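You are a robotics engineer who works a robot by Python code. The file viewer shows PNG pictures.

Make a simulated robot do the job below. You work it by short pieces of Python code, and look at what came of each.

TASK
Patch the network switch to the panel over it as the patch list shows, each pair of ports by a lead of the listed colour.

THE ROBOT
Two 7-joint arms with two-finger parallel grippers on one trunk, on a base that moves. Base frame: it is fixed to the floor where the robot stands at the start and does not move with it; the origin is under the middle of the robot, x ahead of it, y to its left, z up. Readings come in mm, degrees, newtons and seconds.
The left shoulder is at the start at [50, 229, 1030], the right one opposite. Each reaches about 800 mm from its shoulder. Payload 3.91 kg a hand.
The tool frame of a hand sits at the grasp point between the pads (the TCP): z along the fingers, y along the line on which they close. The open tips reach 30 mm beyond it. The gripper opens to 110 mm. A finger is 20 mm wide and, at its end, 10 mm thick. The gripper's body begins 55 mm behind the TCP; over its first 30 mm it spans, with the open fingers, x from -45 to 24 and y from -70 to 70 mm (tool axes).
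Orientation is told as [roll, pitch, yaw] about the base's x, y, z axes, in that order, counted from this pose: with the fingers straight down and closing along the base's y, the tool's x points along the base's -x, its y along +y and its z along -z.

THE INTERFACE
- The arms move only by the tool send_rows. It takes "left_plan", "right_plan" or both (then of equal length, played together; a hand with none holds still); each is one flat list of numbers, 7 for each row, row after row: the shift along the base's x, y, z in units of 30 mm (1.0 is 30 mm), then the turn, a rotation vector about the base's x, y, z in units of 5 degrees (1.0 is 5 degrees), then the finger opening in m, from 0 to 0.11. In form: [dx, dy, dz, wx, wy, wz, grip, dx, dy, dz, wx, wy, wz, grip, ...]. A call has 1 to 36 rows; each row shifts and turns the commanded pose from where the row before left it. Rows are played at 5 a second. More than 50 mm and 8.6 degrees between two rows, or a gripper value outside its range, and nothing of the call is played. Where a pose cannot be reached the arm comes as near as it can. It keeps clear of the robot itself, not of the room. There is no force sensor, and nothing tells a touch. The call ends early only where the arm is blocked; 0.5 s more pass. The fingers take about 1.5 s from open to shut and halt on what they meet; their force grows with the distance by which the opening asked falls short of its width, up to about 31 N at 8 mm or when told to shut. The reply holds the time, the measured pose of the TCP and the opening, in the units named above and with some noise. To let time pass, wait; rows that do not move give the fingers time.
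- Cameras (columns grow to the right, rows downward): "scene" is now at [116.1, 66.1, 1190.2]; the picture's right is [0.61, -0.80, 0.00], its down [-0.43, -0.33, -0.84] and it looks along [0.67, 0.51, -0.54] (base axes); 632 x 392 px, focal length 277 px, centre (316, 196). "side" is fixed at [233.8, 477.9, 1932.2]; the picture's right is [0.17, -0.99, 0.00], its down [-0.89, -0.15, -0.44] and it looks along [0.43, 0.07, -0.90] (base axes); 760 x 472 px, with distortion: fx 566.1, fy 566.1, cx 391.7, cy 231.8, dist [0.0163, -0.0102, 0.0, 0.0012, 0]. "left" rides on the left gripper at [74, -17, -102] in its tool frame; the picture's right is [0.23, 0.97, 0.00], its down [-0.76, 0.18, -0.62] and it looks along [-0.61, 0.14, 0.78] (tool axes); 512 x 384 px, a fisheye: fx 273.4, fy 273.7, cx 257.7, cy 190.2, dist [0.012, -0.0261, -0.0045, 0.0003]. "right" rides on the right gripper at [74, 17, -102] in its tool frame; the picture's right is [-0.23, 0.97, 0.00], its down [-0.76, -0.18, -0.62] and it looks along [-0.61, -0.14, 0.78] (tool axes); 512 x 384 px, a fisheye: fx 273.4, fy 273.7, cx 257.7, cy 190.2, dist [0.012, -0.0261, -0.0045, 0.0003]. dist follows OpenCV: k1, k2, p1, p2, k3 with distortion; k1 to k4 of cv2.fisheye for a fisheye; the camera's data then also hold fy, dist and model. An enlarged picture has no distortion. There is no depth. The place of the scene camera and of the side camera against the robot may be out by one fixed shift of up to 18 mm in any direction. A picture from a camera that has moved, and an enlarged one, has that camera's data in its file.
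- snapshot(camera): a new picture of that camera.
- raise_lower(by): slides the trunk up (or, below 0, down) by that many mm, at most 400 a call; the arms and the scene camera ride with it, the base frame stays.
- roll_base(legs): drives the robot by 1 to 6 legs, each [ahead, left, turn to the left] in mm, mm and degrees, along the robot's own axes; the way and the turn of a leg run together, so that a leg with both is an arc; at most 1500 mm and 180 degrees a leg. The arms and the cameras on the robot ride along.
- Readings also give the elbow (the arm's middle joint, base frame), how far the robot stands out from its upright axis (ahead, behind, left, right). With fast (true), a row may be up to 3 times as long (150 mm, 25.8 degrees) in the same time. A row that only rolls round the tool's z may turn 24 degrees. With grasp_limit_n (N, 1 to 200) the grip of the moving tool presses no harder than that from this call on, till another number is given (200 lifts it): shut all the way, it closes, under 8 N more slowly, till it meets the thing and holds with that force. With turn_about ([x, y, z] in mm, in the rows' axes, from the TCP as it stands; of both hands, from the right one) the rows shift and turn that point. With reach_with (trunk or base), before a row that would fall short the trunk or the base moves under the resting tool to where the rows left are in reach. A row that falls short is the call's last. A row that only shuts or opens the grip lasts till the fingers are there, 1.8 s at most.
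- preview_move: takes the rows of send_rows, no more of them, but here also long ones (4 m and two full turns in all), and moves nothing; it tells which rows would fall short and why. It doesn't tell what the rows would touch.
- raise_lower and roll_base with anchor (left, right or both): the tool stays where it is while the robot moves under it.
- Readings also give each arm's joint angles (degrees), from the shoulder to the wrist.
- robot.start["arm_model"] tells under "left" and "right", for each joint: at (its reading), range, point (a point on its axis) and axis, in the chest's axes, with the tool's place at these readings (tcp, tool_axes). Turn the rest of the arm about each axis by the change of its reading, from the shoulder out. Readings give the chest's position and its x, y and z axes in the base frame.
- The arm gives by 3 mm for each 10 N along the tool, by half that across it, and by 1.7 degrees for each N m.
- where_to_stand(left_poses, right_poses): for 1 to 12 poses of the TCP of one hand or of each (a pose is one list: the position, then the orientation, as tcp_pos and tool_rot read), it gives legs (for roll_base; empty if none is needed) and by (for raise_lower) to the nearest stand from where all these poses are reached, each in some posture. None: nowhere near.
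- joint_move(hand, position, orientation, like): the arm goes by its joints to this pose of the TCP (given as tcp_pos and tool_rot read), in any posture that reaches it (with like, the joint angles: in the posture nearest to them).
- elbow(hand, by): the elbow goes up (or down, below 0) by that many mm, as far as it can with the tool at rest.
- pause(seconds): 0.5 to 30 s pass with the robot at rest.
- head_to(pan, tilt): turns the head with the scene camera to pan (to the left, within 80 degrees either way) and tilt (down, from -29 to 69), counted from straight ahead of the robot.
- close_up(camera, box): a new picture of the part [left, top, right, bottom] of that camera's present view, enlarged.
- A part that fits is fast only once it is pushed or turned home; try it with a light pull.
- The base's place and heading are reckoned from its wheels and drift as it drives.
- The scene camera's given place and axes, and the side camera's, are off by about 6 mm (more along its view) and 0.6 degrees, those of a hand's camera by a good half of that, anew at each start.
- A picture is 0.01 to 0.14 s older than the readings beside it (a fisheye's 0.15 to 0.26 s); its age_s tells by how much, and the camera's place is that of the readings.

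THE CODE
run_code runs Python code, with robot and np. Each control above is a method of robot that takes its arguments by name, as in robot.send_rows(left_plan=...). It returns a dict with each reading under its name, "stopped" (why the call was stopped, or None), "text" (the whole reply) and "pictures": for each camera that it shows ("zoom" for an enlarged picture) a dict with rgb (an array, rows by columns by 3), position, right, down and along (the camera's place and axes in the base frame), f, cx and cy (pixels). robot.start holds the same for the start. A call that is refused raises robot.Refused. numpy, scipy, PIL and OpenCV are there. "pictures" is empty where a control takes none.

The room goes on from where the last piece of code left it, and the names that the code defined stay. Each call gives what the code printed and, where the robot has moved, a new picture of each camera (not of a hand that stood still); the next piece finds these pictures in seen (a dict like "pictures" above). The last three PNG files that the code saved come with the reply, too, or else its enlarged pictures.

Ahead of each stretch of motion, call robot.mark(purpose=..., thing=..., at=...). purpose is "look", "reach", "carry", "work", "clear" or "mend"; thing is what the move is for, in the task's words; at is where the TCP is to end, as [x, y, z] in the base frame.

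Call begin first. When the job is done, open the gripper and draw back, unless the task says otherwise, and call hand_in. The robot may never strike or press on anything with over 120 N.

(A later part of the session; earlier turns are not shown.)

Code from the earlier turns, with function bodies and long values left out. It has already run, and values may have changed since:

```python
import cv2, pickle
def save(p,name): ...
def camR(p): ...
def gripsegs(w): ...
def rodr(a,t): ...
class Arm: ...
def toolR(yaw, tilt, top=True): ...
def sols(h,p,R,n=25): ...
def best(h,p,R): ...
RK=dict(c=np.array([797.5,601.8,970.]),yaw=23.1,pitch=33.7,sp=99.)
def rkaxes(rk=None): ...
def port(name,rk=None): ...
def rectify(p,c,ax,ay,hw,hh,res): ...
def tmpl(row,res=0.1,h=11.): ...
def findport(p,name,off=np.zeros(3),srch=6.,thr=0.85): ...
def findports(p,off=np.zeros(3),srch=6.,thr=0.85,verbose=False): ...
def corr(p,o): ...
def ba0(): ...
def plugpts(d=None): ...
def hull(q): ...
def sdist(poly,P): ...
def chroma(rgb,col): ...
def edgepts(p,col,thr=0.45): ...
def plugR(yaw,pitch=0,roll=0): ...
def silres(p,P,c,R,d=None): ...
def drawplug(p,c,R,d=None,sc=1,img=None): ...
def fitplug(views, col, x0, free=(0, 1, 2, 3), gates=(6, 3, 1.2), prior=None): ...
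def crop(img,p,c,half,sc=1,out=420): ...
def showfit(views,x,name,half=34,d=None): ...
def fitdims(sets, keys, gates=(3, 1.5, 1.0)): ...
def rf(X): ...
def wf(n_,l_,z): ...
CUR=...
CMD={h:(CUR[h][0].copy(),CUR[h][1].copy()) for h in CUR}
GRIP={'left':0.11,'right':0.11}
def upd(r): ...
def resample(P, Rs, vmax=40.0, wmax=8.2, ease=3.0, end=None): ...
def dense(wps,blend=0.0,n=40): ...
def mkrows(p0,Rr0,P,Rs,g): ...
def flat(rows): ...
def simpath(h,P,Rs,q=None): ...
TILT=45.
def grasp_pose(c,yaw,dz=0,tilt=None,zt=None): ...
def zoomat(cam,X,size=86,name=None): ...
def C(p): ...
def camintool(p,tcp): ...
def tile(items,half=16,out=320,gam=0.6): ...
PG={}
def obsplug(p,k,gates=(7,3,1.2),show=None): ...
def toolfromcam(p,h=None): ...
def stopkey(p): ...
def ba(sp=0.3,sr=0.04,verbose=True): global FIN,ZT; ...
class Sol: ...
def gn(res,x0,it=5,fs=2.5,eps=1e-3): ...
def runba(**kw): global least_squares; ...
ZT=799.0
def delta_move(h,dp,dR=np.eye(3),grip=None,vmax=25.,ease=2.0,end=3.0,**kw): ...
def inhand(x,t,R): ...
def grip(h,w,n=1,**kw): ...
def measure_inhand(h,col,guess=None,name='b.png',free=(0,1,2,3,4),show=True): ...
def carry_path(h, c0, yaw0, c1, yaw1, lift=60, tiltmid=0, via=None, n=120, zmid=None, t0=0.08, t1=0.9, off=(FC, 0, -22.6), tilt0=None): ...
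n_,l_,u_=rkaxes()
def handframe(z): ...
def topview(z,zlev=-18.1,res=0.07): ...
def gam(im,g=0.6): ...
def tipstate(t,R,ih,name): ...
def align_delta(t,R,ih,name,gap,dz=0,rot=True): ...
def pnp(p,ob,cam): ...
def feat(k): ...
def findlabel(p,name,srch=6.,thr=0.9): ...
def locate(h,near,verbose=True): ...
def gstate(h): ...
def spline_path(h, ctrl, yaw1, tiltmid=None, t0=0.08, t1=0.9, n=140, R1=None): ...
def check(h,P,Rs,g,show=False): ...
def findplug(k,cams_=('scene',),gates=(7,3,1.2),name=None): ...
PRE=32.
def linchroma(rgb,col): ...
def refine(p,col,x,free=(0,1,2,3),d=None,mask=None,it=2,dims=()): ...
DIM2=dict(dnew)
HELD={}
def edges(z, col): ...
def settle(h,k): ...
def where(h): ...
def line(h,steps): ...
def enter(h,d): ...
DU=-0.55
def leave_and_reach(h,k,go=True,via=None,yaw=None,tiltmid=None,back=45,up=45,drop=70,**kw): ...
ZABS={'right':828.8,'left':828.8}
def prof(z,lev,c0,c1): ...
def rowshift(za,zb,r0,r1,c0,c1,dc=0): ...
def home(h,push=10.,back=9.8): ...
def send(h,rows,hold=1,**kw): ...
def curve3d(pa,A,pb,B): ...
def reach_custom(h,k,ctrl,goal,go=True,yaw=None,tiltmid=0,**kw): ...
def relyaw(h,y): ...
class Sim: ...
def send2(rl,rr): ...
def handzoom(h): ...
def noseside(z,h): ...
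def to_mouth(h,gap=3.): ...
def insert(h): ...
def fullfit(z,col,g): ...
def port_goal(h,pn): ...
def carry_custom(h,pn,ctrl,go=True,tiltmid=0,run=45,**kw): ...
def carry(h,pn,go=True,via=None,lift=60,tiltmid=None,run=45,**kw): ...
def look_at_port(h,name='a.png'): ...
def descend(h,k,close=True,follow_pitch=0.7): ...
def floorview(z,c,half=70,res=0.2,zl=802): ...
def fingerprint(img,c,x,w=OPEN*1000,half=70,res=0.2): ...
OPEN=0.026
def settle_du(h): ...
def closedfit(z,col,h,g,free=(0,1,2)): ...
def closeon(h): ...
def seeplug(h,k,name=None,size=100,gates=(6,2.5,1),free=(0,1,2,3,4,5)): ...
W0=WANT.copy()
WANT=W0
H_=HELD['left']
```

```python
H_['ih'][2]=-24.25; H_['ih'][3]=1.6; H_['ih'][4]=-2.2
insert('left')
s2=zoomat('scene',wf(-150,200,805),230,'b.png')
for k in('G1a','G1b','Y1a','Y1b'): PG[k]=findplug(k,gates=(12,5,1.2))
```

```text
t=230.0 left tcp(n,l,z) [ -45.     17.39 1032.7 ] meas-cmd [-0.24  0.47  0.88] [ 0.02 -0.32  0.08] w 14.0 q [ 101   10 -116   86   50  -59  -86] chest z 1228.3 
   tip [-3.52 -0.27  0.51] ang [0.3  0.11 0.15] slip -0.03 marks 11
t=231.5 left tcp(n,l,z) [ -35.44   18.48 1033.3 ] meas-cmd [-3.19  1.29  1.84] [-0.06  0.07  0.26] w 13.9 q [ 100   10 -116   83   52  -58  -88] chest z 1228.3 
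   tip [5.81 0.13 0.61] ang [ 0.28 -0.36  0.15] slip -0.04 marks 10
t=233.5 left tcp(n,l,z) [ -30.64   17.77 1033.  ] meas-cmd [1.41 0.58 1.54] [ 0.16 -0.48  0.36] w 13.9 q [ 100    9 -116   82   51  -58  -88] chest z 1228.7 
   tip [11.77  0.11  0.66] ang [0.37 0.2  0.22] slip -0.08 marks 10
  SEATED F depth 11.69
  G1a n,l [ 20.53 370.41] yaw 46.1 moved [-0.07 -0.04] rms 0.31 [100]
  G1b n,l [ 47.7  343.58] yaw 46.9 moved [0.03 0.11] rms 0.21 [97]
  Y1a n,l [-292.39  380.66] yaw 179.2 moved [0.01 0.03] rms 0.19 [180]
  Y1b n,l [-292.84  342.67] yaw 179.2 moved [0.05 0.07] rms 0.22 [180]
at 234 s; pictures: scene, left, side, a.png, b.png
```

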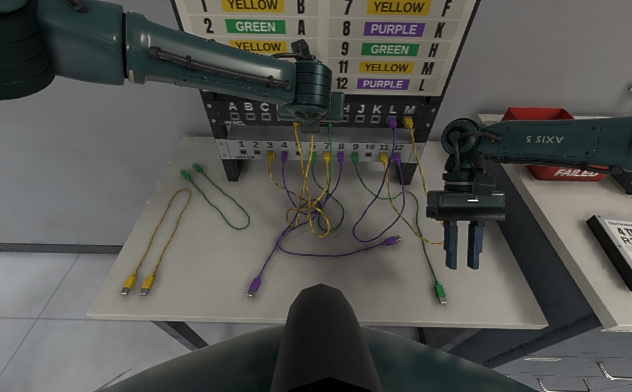

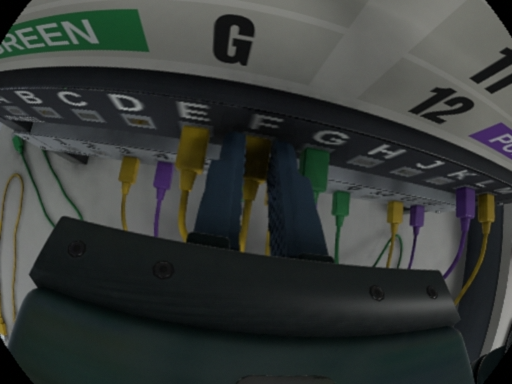

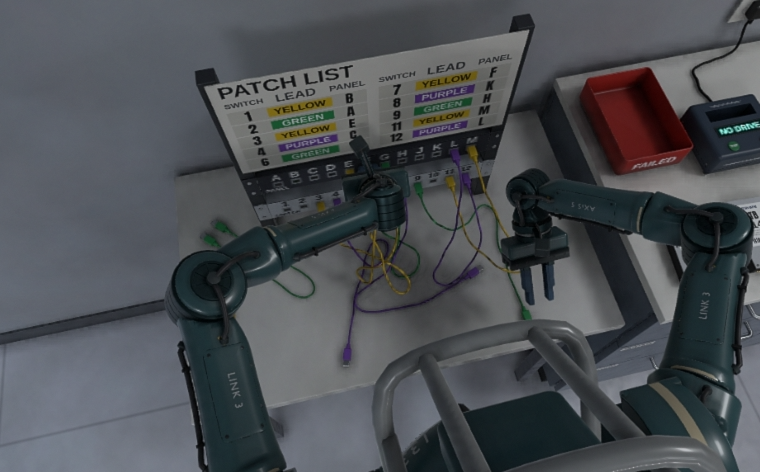

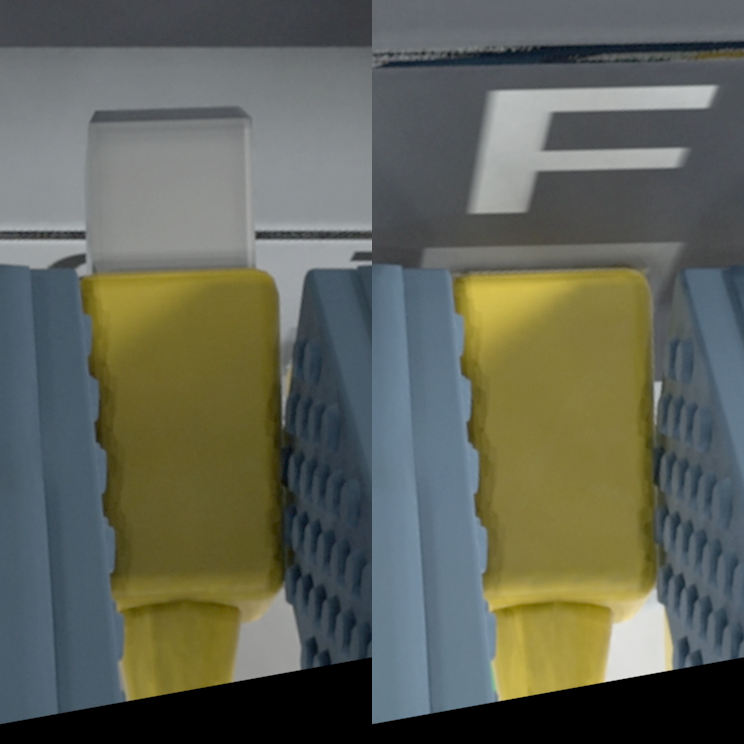

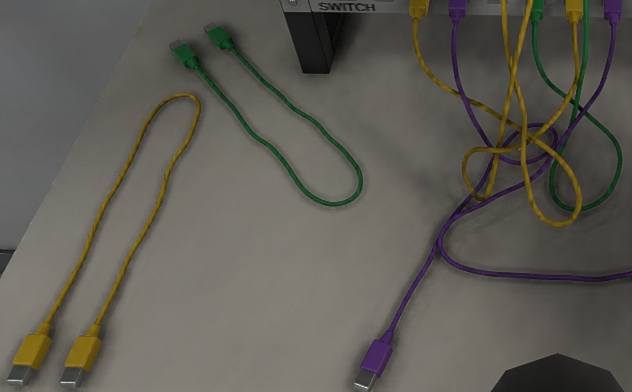

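```python
z=zoomat('scene',wf(0,300,802),105,'a.png'); c=wf(0,300,801); im=floorview(z,c,half=100,res=0.25,zl=801)
for n0 in range(-100,101,50): cv2.line(im,(0,int((100-n0)/0.25)),(800,int((100-n0)/0.25)),(255,255,0),1); cv2.line(im,(int((100-n0)/0.25),0),(int((100-n0)/0.25),800),(255,255,0),1)
save(gam(im),'b.png')
m=chroma(floorview(z,c,half=100,res=0.25,zl=801),'G')>0.4
for n0 in(20,10,0,-10,-20,-30,-50):
    row=m[int((100-n0)/0.25)]; j=np.where(row)[0]; gs=np.split(j,np.where(np.diff(j)>3)[0]+1); print(n0,[round(400-g.mean()*0.25,1) for g in gs if len(g)])
def handbox(t,R,w=26):
    pts=[]
    for lo,hi in(([-45,-58,-120],[24,58,-55]),([-10,-w/2-15,-55],[10,w/2+15,30]),([52,-40,-140],[112,40,-90]),([-50,-55,-240],[50,55,-120])):
        g=np.stack(np.meshgrid(*[np.linspace(a,b,9) for a,b in zip(lo,hi)]),-1).reshape(-1,3); pts.append(g)
    return np.concatenate(pts)@R.T+t
def rackgap(t,R):
    X=rf(handbox(t,R)); dn=np.maximum(-X[:,0],0); dl=np.maximum(np.abs(X[:,1])-251,0); return np.hypot(dn,dl).min()
for nm,n0,l0,yw in[('G1a',20.5,370.4,46),('G1b',47.7,343.6,47),('pinch',-12,288,22),('pinch',-20,282,25)]:
    t,R=grasp_pose(wf(n0,l0,805),RK['yaw']+yw); print(nm,'gap to rack %.0f'%rackgap(t,R))
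```

```text
20 [np.float64(369.5), np.float64(313.5)]
10 [np.float64(362.5), np.float64(303.6)]
0 [np.float64(348.8), np.float64(293.9)]
-10 [np.float64(339.0), np.float64(284.1)]
-20 [np.float64(329.4), np.float64(271.9)]
-30 [np.float64(319.8), np.float64(261.1)]
-50 [np.float64(300.2), np.float64(237.9)]
G1a gap to rack 10
G1b gap to rack 0
pinch gap to rack 0
pinch gap to rack 6
at 234 s; pictures: a.png, b.png
```

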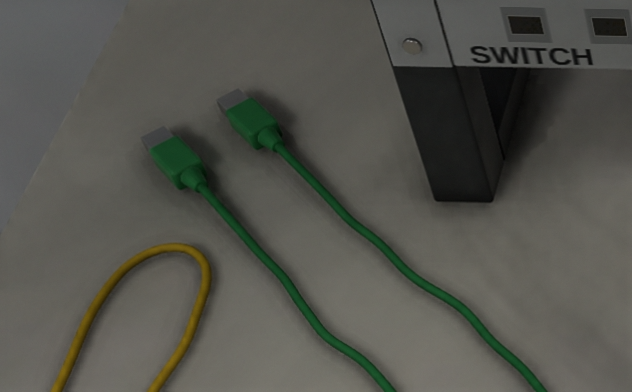

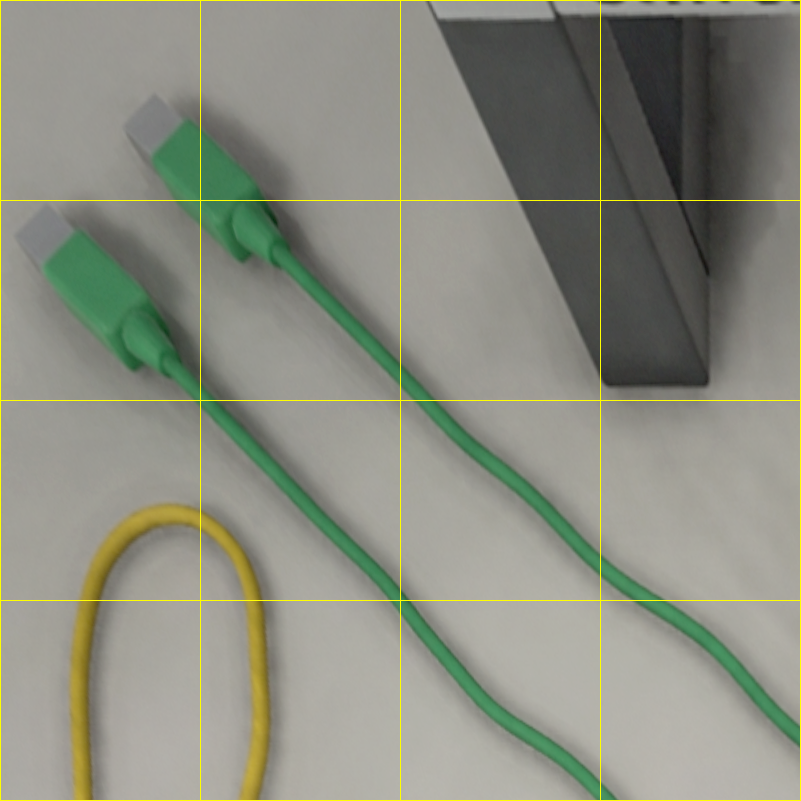

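```python
def handbox(t,R,w=26,h='left'):
    pts=[]; y0,y1=(-42,8) if h=='left' else (-8,42)
    for lo,hi in(([-45,-58,-120],[24,58,-55]),([-10,-w/2-15,-55],[10,w/2+15,5]),([-10,-w/2-10,5],[10,w/2+10,30]),([60,y0,-140],[108,y1,-92]),([-50,-55,-240],[50,55,-120])):
        g=np.stack(np.meshgrid(*[np.linspace(a,b,9) for a,b in zip(lo,hi)]),-1).reshape(-1,3); pts.append(g)
    return np.concatenate(pts)@R.T+t
Gp=wf(-10.5,281,ZT+6.6); c0,_=gstate('left')
ctrl=[c0-n_*50+u_*40,wf(-130,150,1030),wf(-110,262,930),wf(-45,272,860),Gp+u_*24-n_*4]
P,Rs=resample(*spline_path('left',ctrl,25,0,t0=0.3,t1=0.9),end=5)
gr=np.where(np.arange(len(P))<5,OPEN,0.021)
rows,ok=check('left',P,Rs,gr,show=True); print([int(rackgap(p,R)) for p,R in zip(P,Rs)], rackgap(P[-1]-u_*24+n_*4,Rs[-1]))
if ok and min(rackgap(p,R) for p,R in zip(P[2:],Rs[2:]))>8:
    robot.mark(purpose="clear",thing=HELD['left']['what'],at=[float(v) for v in P[4]]); grip('left',OPEN)
    robot.mark(purpose="reach",thing="green lead's cable",at=[float(v) for v in P[-1]-u_*24+n_*4]); send('left',rows)
    z=zoomat('left',Gp,200); t,R=toolfromcam(z); B=R@toolR(0,TILT).T
    im=rectify(C(z),t+B@[14,0,0]+u_*(801-t[2]),-B[:,1],-B[:,0],70,70,0.2); cv2.drawMarker(im,(350,350),(255,0,0),cv2.MARKER_CROSS,30,1); save(gam(im),'a.png')
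```

```text
rows 16 end q [ 65  34 -96  74  24 -59 -87] err 0.0 margin 26 step 9 every row is in reach
[[-18, 17, 1013], [-33, 21, 1024], [-58, 36, 1034], [-81, 65, 1037], [-98, 99, 1031], [-109, 133, 1019], [-116, 167, 1003], [-116, 199, 981], [-110, 226, 955], [-96, 247, 927], [-76, 261, 898], [-55, 270, 872], [-38, 275, 853], [-25, 278, 840], [-17, 280, 832], [-15, 281, 830]]
[7, 22, 47, 70, 87, 99, 104, 103, 95, 80, 58, 36, 20, 12, 10, 9] 5.803778310713987
t=234.3 left tcp(n,l,z) [ -31.89   18.4  1032.1 ] meas-cmd [0.15 1.22 0.64] [-0.06  0.07  0.36] w 25.7 q [ 100    9 -116   82   52  -58  -89] chest z 1228.7 
t=237.8 left tcp(n,l,z) [-31.31 274.02 853.  ] meas-cmd [-0.23  0.75  0.8 ] [ 0.3  -0.27 -0.02] w 20.7 q [  80   29 -122   74   32  -52  -71] chest z 1231.3
at 238 s; pictures: scene, left, side, a.png
```

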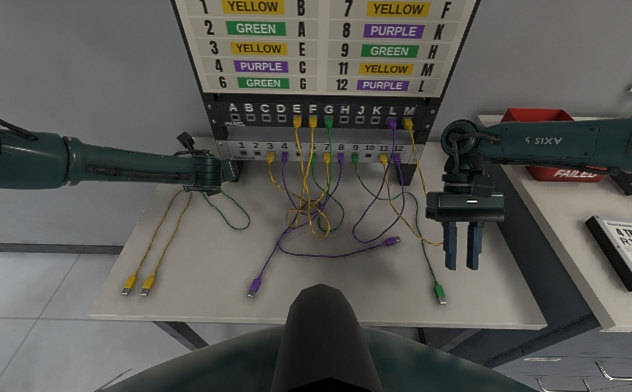

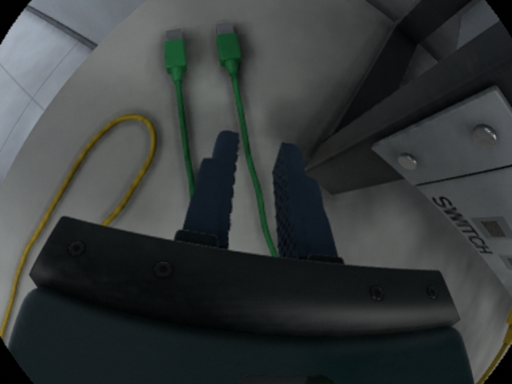

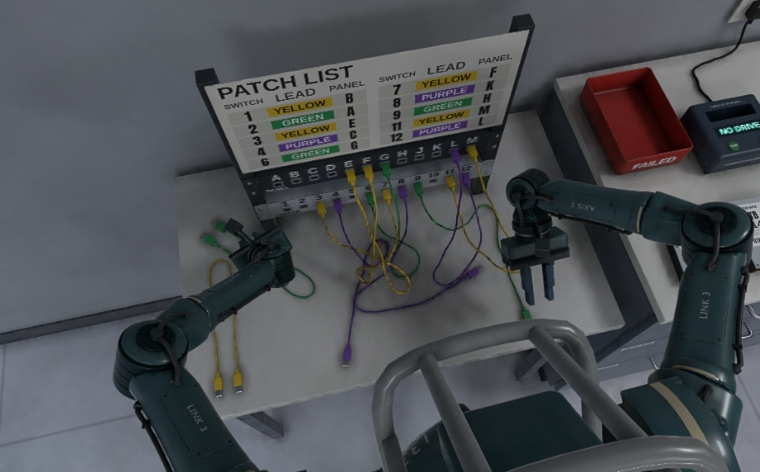

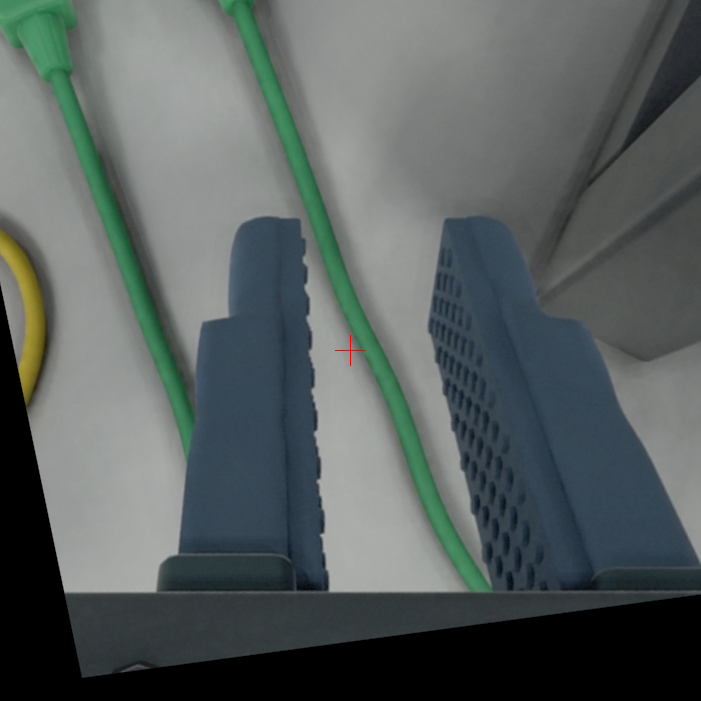

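```python
import inspect
print(gstate('left'))
print(gstate('right'))
```

```text
(array([683.71, 858.23, 829.6 ]), np.float64(47.722208736562116))
(array([627.62, 262.85, 910.6 ]), np.float64(-155.0822946282477))
at 238 s; pictures: none, as the robot has not moved
```

```python
p=robot.snapshot(camera='left')['pictures']['left']; save(p,'a.png')
z=zoomat('side',wf(-10,290,810),160,'b.png')
z=zoomat('scene',wf(-10,290,810),130,'c.png')
print(rf(CMD['left'][0]),rf(gstate('left')[0]),GRIP, rackgap(*CMD['left']))
```

```text
[-31.09 273.27 852.2 ] [-14.5 281.  829.6] {'left': 0.021, 'right': 0.027} 9.736428823006356
at 238 s; pictures: a.png, b.png, c.png
```

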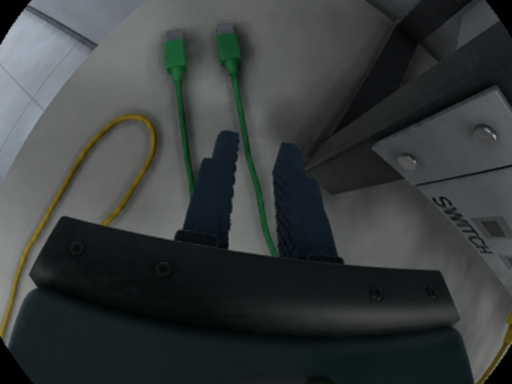

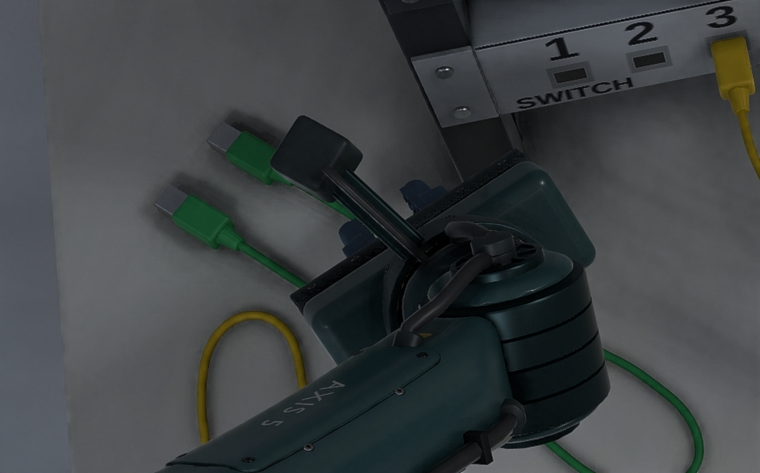

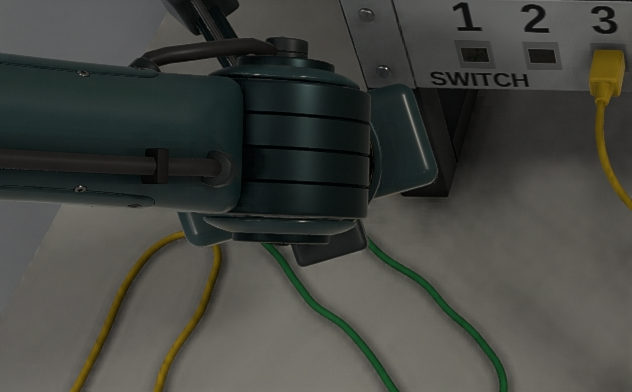

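```python
h='left'
print(rackgap(CMD[h][0]+np.array([0,0,-23.6]),CMD[h][1]))
delta_move(h,np.array([0,0,-23.6]),vmax=15,ease=1.5)
p=robot.snapshot(camera='left')['pictures']['left']; save(p,'a.png')
print(CUR[h][0],CMD[h][0])
```

```text
9.736428823006356
t=238.9 left tcp(n,l,z) [-31.47 274.95 830.1 ] meas-cmd [-0.38  1.68  1.5 ] [ 0.22 -0.2   0.08] w 20.7 q [  76   28 -122   70   31  -50  -70] chest z 1231.3 
[670.4 846.1 830.1] [671.4  844.69 828.6 ]
at 239 s; pictures: scene, left, side, a.png
```

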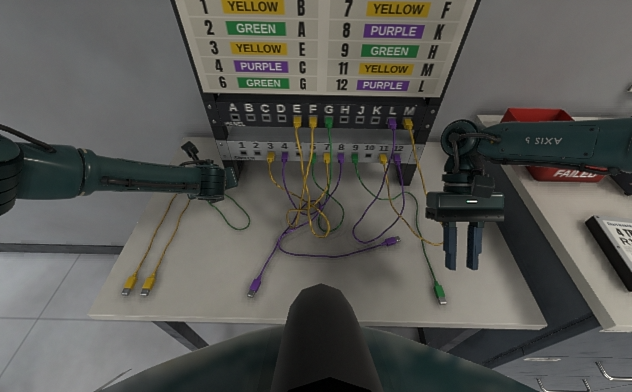

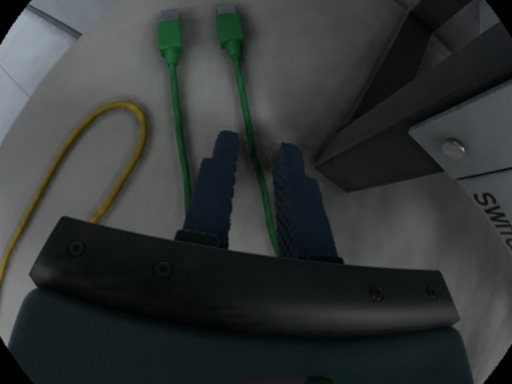

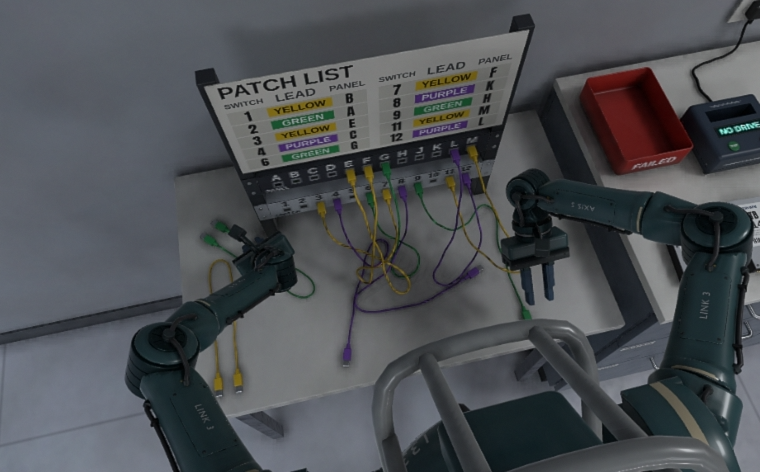

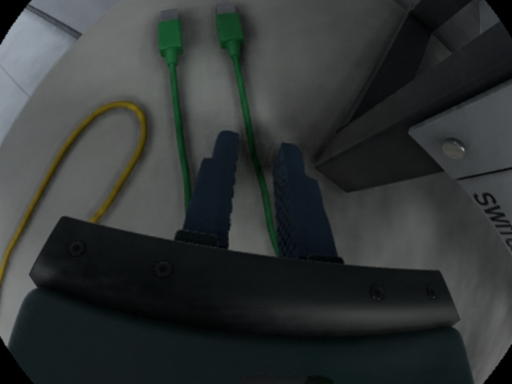

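```python
h='left'
grip(h,0.0)
p=robot.snapshot(camera='left')['pictures']['left']; save(p,'a.png')
```

```text
t=239.7 left tcp(n,l,z) [-31.5  274.86 830.2 ] meas-cmd [-0.42  1.59  1.6 ] [ 0.22 -0.2   0.08] w 2.5 q [  76   28 -122   70   31  -50  -70] chest z 1231.3
at 240 s; pictures: scene, left, side, a.png
```

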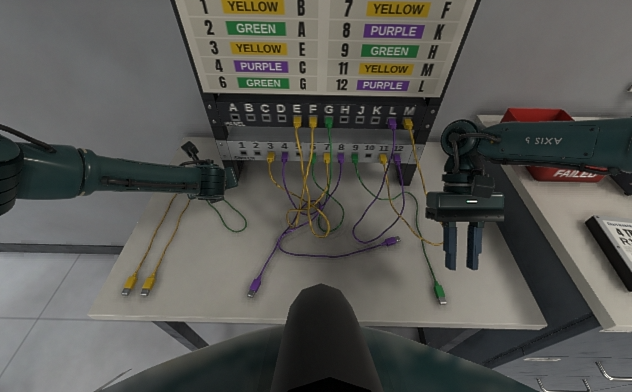

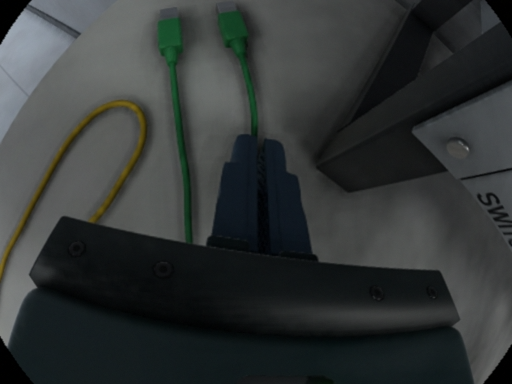

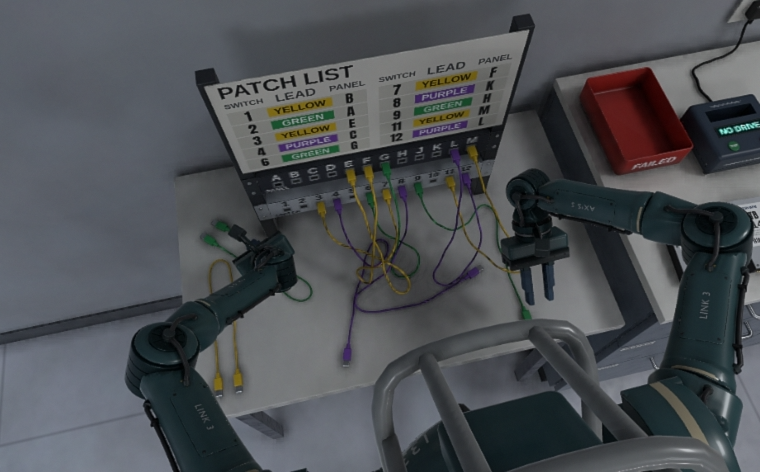

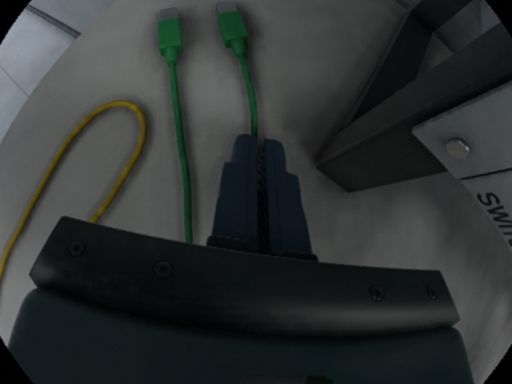

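```python
z=zoomat('scene',wf(-60,260,802),150)
im=floorview(z,wf(-40,280,802),half=130,res=0.4); im=np.ascontiguousarray(im)
def grid(im,c,half,res,step=20):
    c=rf(c)
    for nn in range(int(np.ceil((c[0]-half)/step))*step,int(c[0]+half),step):
        y=int((-(nn-c[0])+half)/res); cv2.line(im,(0,y),(8,y),(255,255,0),1); cv2.putText(im,str(nn),(10,y+4),0,0.35,(255,255,0),1)
    for ll in range(int(np.ceil((c[1]-half)/step))*step,int(c[1]+half),step):
        x=int((-(ll-c[1])+half)/res); cv2.line(im,(x,0),(x,8),(255,255,0),1); cv2.putText(im,str(ll),(x-10,20),0,0.35,(255,255,0),1)
    return im
from PIL import Image
Image.fromarray(grid(im,wf(-40,280,802),130,0.4)).save('a.png')
p=robot.snapshot(camera='left')['pictures']['left']; p['cam']='left'
im=np.ascontiguousarray(floorview(p,wf(-40,280,802),half=130,res=0.4))
Image.fromarray(grid(im,wf(-40,280,802),130,0.4)).save('b.png')
```

```text
at 240 s; pictures: a.png, b.png
```

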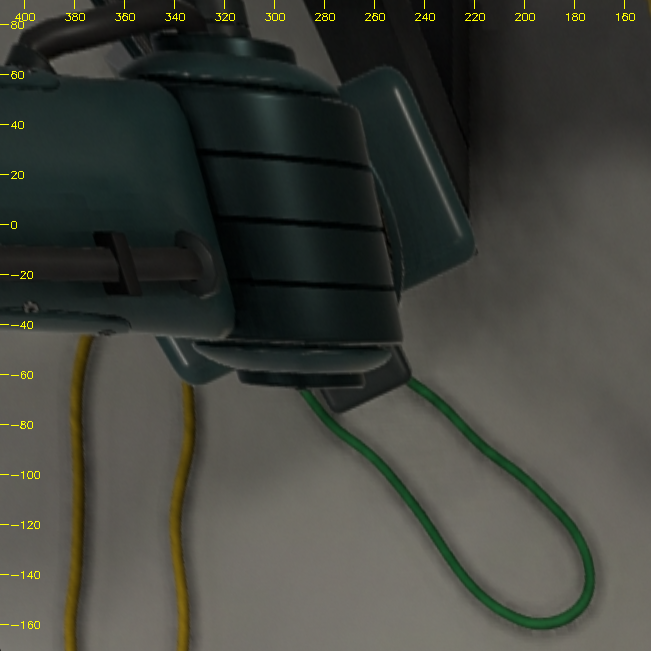

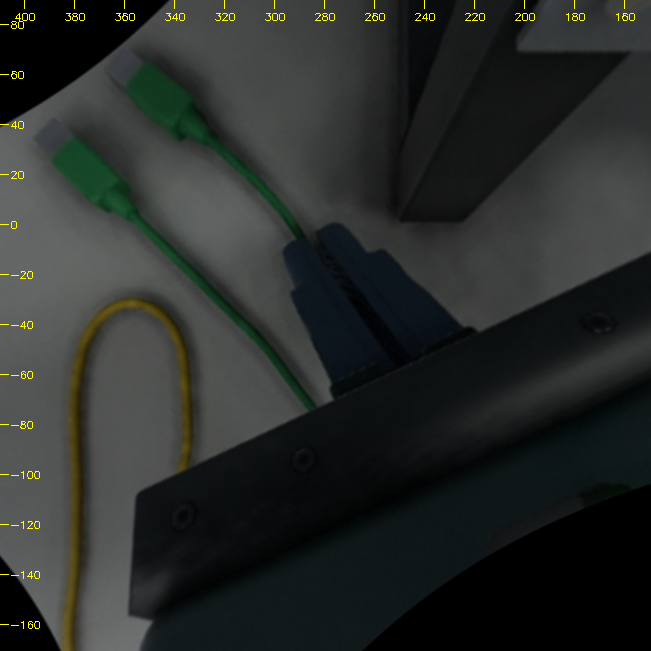

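```python
for (nn,ll,yw) in [(2,302,37),(-10,293,33),(-3,290,20),(-15,285,30),(-20,282,33),(20.5,370.4,46)]:
    t,R=grasp_pose(wf(nn,ll,805),RK['yaw']+yw); print(nn,ll,yw,'gap %.1f'%rackgap(t,R))
```

```text
2 302 37 gap 0.0
-10 293 33 gap 12.1
-3 290 20 gap 9.7
-15 285 30 gap 9.7
-20 282 33 gap 11.7
20.5 370.4 46 gap 10.2
at 240 s; pictures: none, as the robot has not moved
```

```python
h='left'
c0,y0=gstate(h)
goal=wf(-88,250,c0[2])
# work in the grasp point's plane: gstate z is the finger point
print(rf(c0))
ctrl=[c0+u_*8-n_*6, wf(-55,268,c0[2]+10), wf(-88,250,c0[2]+8), wf(-90,249,c0[2]+2)]
P,Rs=resample(*spline_path(h,ctrl,25,0),vmax=22,ease=2,end=3)
rows,ok=check(h,P,Rs,0.0,show=True)
print([round(rackgap(p,R),1) for p,R in zip(P,Rs)])
if ok:
    robot.mark(purpose="work",thing="green lead, draw its plug out from beside the rack",at=[float(v) for v in P[-1]])
    send(h,rows)
    p=robot.snapshot(camera='left')['pictures']['left']; p['cam']='left'
    im=np.ascontiguousarray(floorview(p,wf(-40,280,802),half=130,res=0.4))
    Image.fromarray(grid(im,wf(-40,280,802),130,0.4)).save('b.png')
```

```text
[-14.5 281.  806. ]
  rows 7 end q [  63   37 -102   89   17  -68  -73] err 0.0 margin 30 step 5 every row is in reach
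[[-18, 281, 809], [-31, 277, 814], [-49, 269, 815], [-66, 261, 815], [-80, 254, 813], [-88, 250, 810], [-90, 249, 808]]
[np.float64(11.4), np.float64(15.1), np.float64(29.9), np.float64(47.2), np.float64(61.4), np.float64(69.4), np.float64(71.2)]
t=241.6 left tcp(n,l,z) [-106.85  242.23  832.3 ] meas-cmd [-0.27  0.96  1.7 ] [ 0.17 -0.25  0.01] w 2.5 q [  77   32 -124   90   24  -64  -59] chest z 1230.9
at 242 s; pictures: scene, left, side, b.png
```

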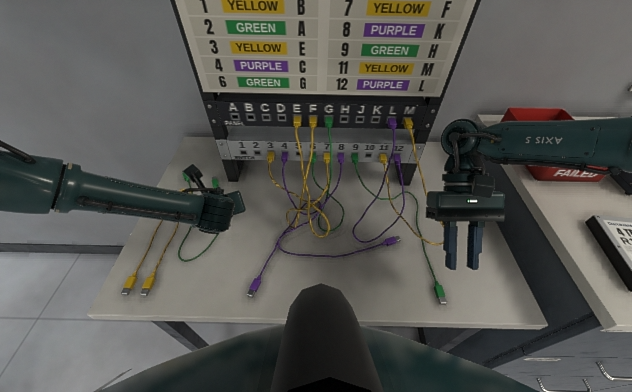

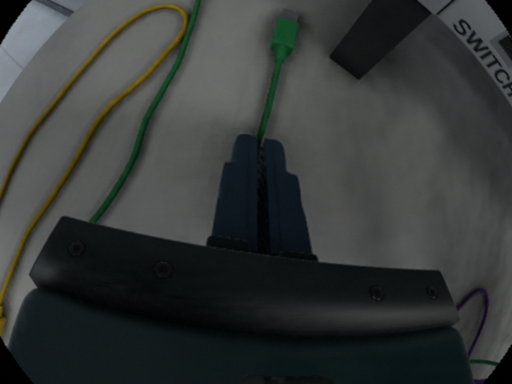

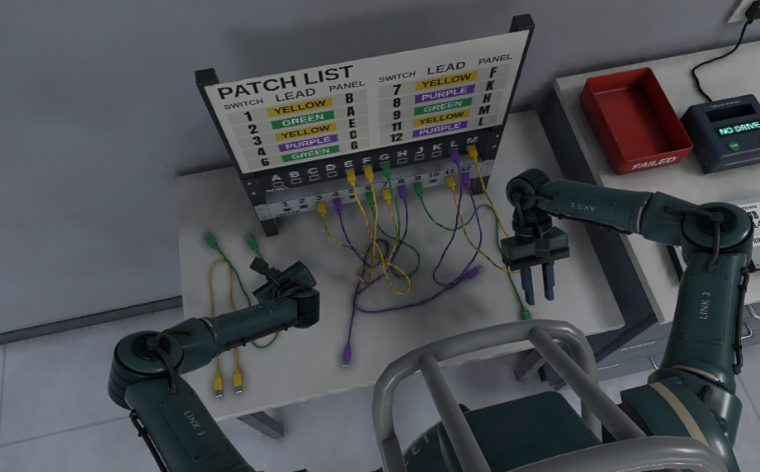

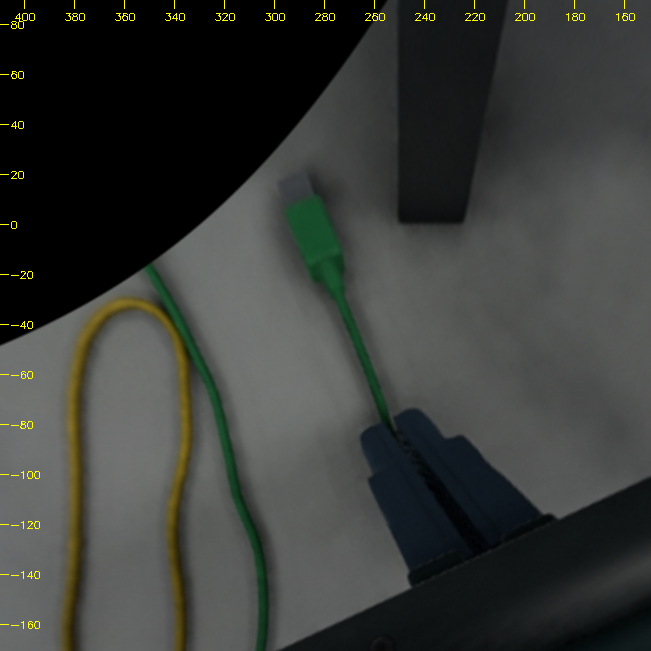

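```python
PG['G1b']=np.r_[wf(-6,283,ZT+6),RK['yaw']+17,0,0]
PG['G1b']=findplug('G1b',cams_=('scene','side'),gates=(12,5,1.2),name='a.png')
x=PG['G1b']; t,R=grasp_pose(x[:3],x[3]); print('gap',rackgap(t,R),rackgap(t+u_*32,R))
o=seeplug('left','G1b','b.png'); print(rf(o[0][:3]),o[0][3]-RK['yaw'])
g=findplug('G1a',cams_=('scene','side'),gates=(12,5,1.2),name='c.png')
```

```text
G1b n,l [ -7.45 281.44] yaw 22.2 moved [-0.73 -2.  ] rms 0.23 [93, 140]
gap 4.283424757094002 4.283424757094002
  see G1b z 805.61 tool z cam/meas/cmd 831.0 832.3 830.6 in hand [106.74  -5.53 -26.12  -2.69  -3.6   -0.68] rms 0.03 193
[ -9.13 282.46 805.61] 22.265915423316432
  G1a n,l [ 16.85 367.95] yaw 30.8 moved [-2.45 -3.69] rms 0.31 [62, 134]
at 242 s; pictures: a.png, b.png, c.png
```

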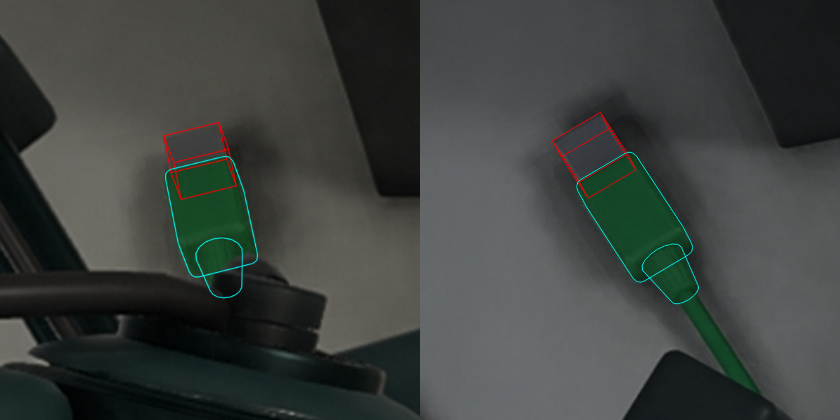

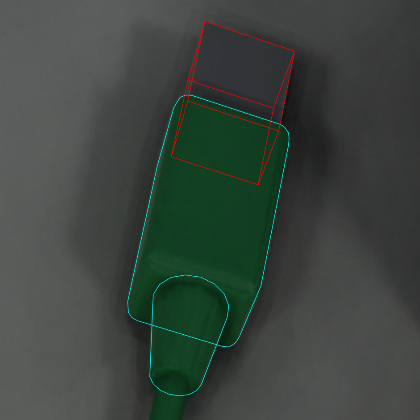

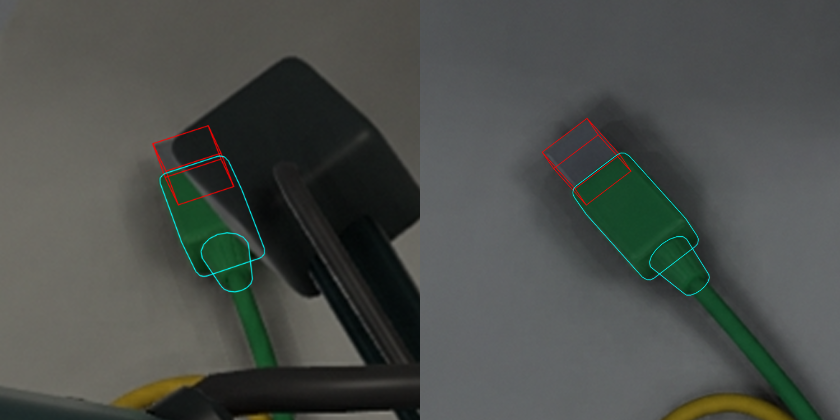

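```python
h='left'
for (nn,ll,yw) in [(-9,282,22),(-20,279,20),(-28,277,20),(-33,276,18),(-40,274,18)]:
    t,R=grasp_pose(wf(nn,ll,805),RK['yaw']+yw); print(nn,ll,yw,'gap %.1f'%rackgap(t,R))
```

```text
-9 282 22 gap 6.0
-20 279 20 gap 10.2
-28 277 20 gap 13.3
-33 276 18 gap 17.5
-40 274 18 gap 23.8
at 242 s; pictures: none, as the robot has not moved
```

```python
h='left'
dp=-n_*22-l_*5-u_*1
robot.mark(purpose="work",thing="green lead, draw its plug out from beside the rack",at=[float(v) for v in CMD[h][0]+dp])
delta_move(h,dp,vmax=15,ease=1.5,end=2)
robot.mark(purpose="clear",thing="green lead",at=[float(v) for v in CMD[h][0]])
grip(h,OPEN)
PG['G1b']=np.r_[wf(-31,276,ZT+6),RK['yaw']+21,0,0]
o=seeplug('left','G1b','b.png',gates=(10,4,1)); print(rf(o[0][:3]),o[0][3]-RK['yaw'])
x=o[0]; t,R=grasp_pose(x[:3],x[3]); print('gap',rackgap(t,R))
```

```text
t=243.1 left tcp(n,l,z) [-129.06  236.57  830.6 ] meas-cmd [-0.48  0.3   1.  ] [ 0.22 -0.2  -0.02] w 2.5 q [  77   33 -124   94   22  -67  -57] chest z 1230.9 
t=244.0 left tcp(n,l,z) [-129.06  236.57  830.5 ] meas-cmd [-0.48  0.3   0.9 ] [ 0.22 -0.2   0.08] w 26.2 q [  77   33 -124   94   22  -67  -57] chest z 1230.9 
  see G1b z 805.47 tool z cam/meas/cmd 830.2 830.5 829.6 in hand [114.44 -15.58 -25.34  -1.02  -2.79  -0.  ] rms 0.04 192
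[-19.54 269.85 805.47] 23.91051918276025
gap 2.166905555396973
at 245 s; pictures: scene, left, side, b.png
```

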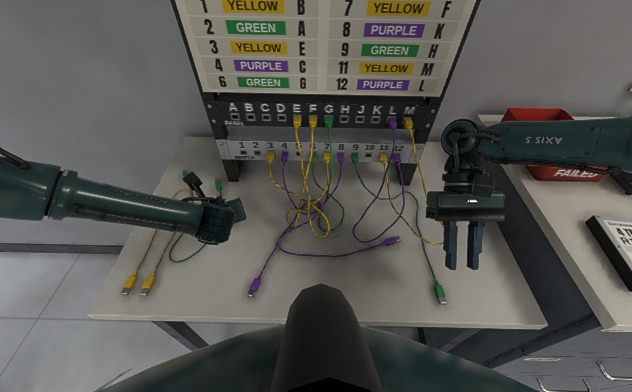

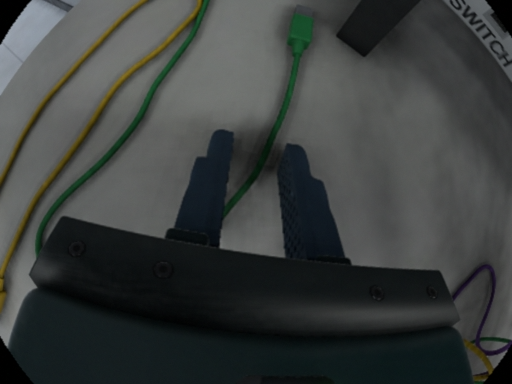

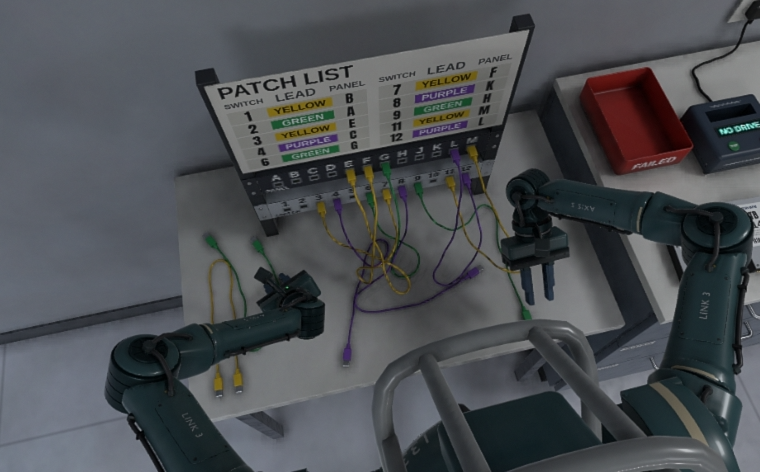

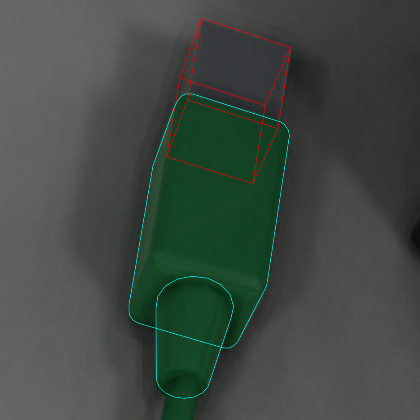

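```python
x=o[0]
def partgaps(t,R,w):
    X=rf(handbox(t,R,w)); dn=np.maximum(-X[:,0],0); dl=np.maximum(np.abs(X[:,1])-251,0); d=np.hypot(dn,dl).reshape(5,-1)
    return d.min(1).round(1)
for w in (26,22):
  for dy in (0,-8,8,15):
    for off in (0,2):
        Rg=toolR(x[3]+dy,TILT); pg=x[:3]+plugR(x[3])[:,1]*off-Rg@toolR(0,TILT).T@WANT
        print(w,dy,off,partgaps(pg,Rg,w))
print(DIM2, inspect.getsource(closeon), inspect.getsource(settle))
```

```text
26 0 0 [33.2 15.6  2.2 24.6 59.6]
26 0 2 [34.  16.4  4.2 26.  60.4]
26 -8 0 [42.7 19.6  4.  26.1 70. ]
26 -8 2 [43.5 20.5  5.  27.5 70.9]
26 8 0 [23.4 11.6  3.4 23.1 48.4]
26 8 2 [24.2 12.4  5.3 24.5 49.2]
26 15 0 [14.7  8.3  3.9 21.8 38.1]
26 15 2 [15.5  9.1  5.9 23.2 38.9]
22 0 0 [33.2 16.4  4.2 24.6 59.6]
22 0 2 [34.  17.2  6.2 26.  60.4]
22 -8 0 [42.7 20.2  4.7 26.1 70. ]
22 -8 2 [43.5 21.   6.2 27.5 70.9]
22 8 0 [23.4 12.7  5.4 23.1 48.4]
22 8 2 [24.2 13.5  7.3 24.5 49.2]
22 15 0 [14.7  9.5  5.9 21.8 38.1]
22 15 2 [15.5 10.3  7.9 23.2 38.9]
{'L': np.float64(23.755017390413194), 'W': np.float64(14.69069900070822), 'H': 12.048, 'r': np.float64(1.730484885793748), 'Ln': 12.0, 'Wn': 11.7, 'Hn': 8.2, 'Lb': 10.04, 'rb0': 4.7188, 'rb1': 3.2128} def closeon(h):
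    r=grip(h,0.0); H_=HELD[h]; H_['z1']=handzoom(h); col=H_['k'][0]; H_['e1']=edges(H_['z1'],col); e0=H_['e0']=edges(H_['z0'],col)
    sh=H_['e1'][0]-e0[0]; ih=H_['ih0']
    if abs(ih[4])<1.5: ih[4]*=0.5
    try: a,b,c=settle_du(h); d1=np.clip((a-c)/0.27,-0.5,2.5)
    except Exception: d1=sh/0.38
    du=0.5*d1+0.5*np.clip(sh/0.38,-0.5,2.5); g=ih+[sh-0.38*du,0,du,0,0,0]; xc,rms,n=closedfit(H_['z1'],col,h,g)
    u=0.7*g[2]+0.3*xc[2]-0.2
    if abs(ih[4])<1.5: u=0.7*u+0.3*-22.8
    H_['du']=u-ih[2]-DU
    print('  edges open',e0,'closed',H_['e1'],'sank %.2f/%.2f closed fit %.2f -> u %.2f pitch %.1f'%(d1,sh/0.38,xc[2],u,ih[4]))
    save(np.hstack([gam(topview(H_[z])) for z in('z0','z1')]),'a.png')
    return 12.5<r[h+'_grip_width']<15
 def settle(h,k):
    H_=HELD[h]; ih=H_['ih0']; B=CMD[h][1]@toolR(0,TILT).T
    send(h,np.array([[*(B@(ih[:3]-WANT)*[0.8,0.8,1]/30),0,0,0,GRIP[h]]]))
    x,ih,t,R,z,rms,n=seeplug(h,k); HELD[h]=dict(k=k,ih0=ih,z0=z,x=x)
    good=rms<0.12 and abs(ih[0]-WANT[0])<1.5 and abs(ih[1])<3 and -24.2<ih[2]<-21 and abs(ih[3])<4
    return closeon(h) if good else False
at 245 s; pictures: none, as the robot has not moved
```

```python
h='left'; k='G1b'
PG[k]=np.r_[x[:2],ZT+6,x[3],0,0]
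c0,y0=gstate(h); goal=np.r_[x[:2],ZT+6.6+PRE]-n_*10+l_*3
P,Rs=resample(*spline_path(h,[c0+u_*28,(c0+goal)/2+u_*22+l_*4,goal],relyaw(h,x[3]),0),vmax=30,ease=2,end=4)
rows,ok=check(h,P,Rs,0.021,show=True); rows[:2,6]=OPEN
print([round(rackgap(p,R),1) for p,R in zip(P,Rs)])
if ok:
    robot.mark(purpose="reach",thing="green lead",at=[float(v) for v in grasp_pose(x[:3],x[3])[0]])
    send(h,rows)
    o=seeplug('left','G1b','b.png',gates=(10,4,1)); print(rf(o[0][:3]),o[0][3]-RK['yaw'])
    x=o[0]; Rg=toolR(x[3],TILT); pg=x[:3]-Rg@toolR(0,TILT).T@WANT; print(partgaps(pg,Rg,21))
```

```text
rows 7 end q [  69   35 -101   80   24  -60  -82] err 0.0 margin 27 step 5 every row is in reach
[[-111, 244, 813], [-101, 249, 828], [-78, 257, 837], [-57, 265, 840], [-42, 270, 839], [-33, 272, 838], [-30, 273, 838]]
[np.float64(92.5), np.float64(81.9), np.float64(59.8), np.float64(38.7), np.float64(23.5), np.float64(14.7), np.float64(12.1)]
t=246.4 left tcp(n,l,z) [-46.28 265.98 861.4 ] meas-cmd [-0.01  0.54  1.2 ] [ 0.17 -0.26  0.1 ] w 21.3 q [  82   31 -123   80   31  -55  -70] chest z 1227.6 
  see G1b z 804.84 tool z cam/meas/cmd 860.6 861.4 860.2 in hand [ 29.13  -7.25 -55.87  -0.54   0.3    1.12] rms 0.04 188
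[-18.06 269.9  804.84] 23.409011368990615
[32.3 15.4  4.1 23.3 58.8]
at 246 s; pictures: scene, left, side, b.png
```

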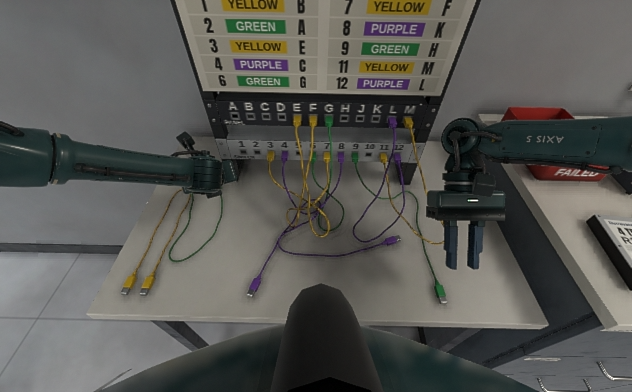

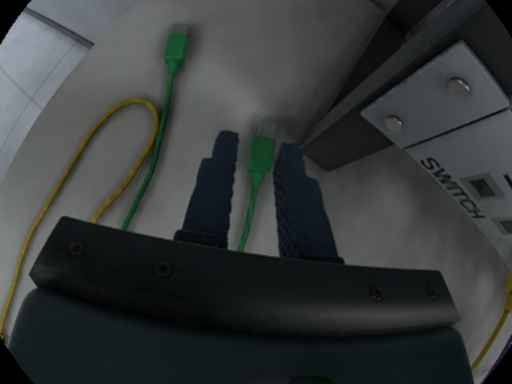

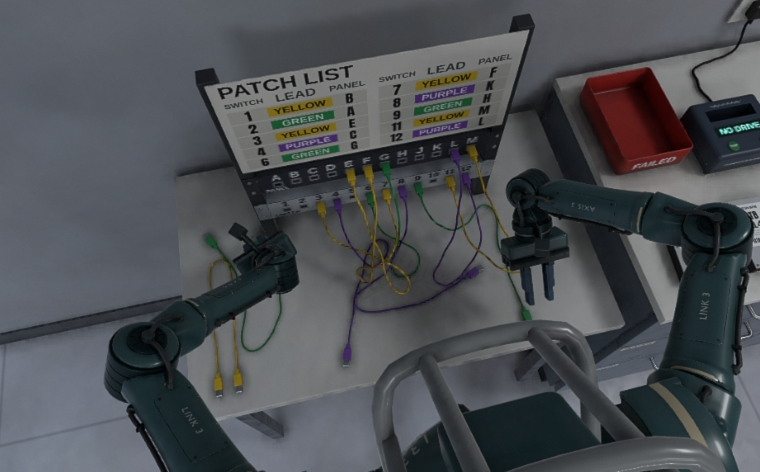

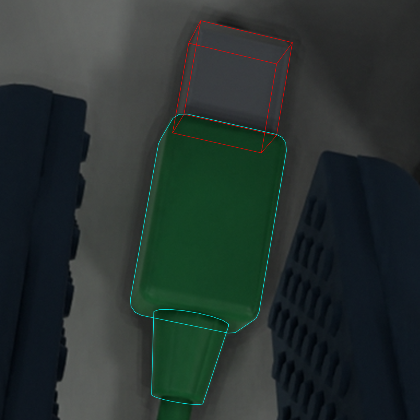

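```python
h='left'; k='G1b'
PG[k]=np.r_[x[:2],ZT+6,x[3],0,0]
W0=WANT.copy(); WANT[1]=-1.0
try: ok=descend(h,k)
finally: WANT[:]=W0
print(ok, partgaps(*CUR[h],15))
```

```text
see G1b z 804.99 tool z cam/meas/cmd 860.6 861.4 860.2 in hand [ 29.08  -7.25 -55.72  -0.5    0.32   0.96] rms 0.04 188
  dz by sight -32.9, by command -31.4
t=247.7 left tcp(n,l,z) [-34.94 265.89 830.9 ] meas-cmd [-0.19  1.65  2.4 ] [ 0.24 -0.03  0.11] w 21.3 q [  77   28 -122   72   31  -51  -70] chest z 1227.6 
  see G1b z 804.33 tool z cam/meas/cmd 829.6 830.9 828.5 in hand [ 19.45  -1.57 -25.28  -0.32  -0.03   0.27] rms 0.05 188
  not closing
False [31.8 16.2 10.1 24.3 58.3]
at 248 s; pictures: scene, left, side, a.png
```

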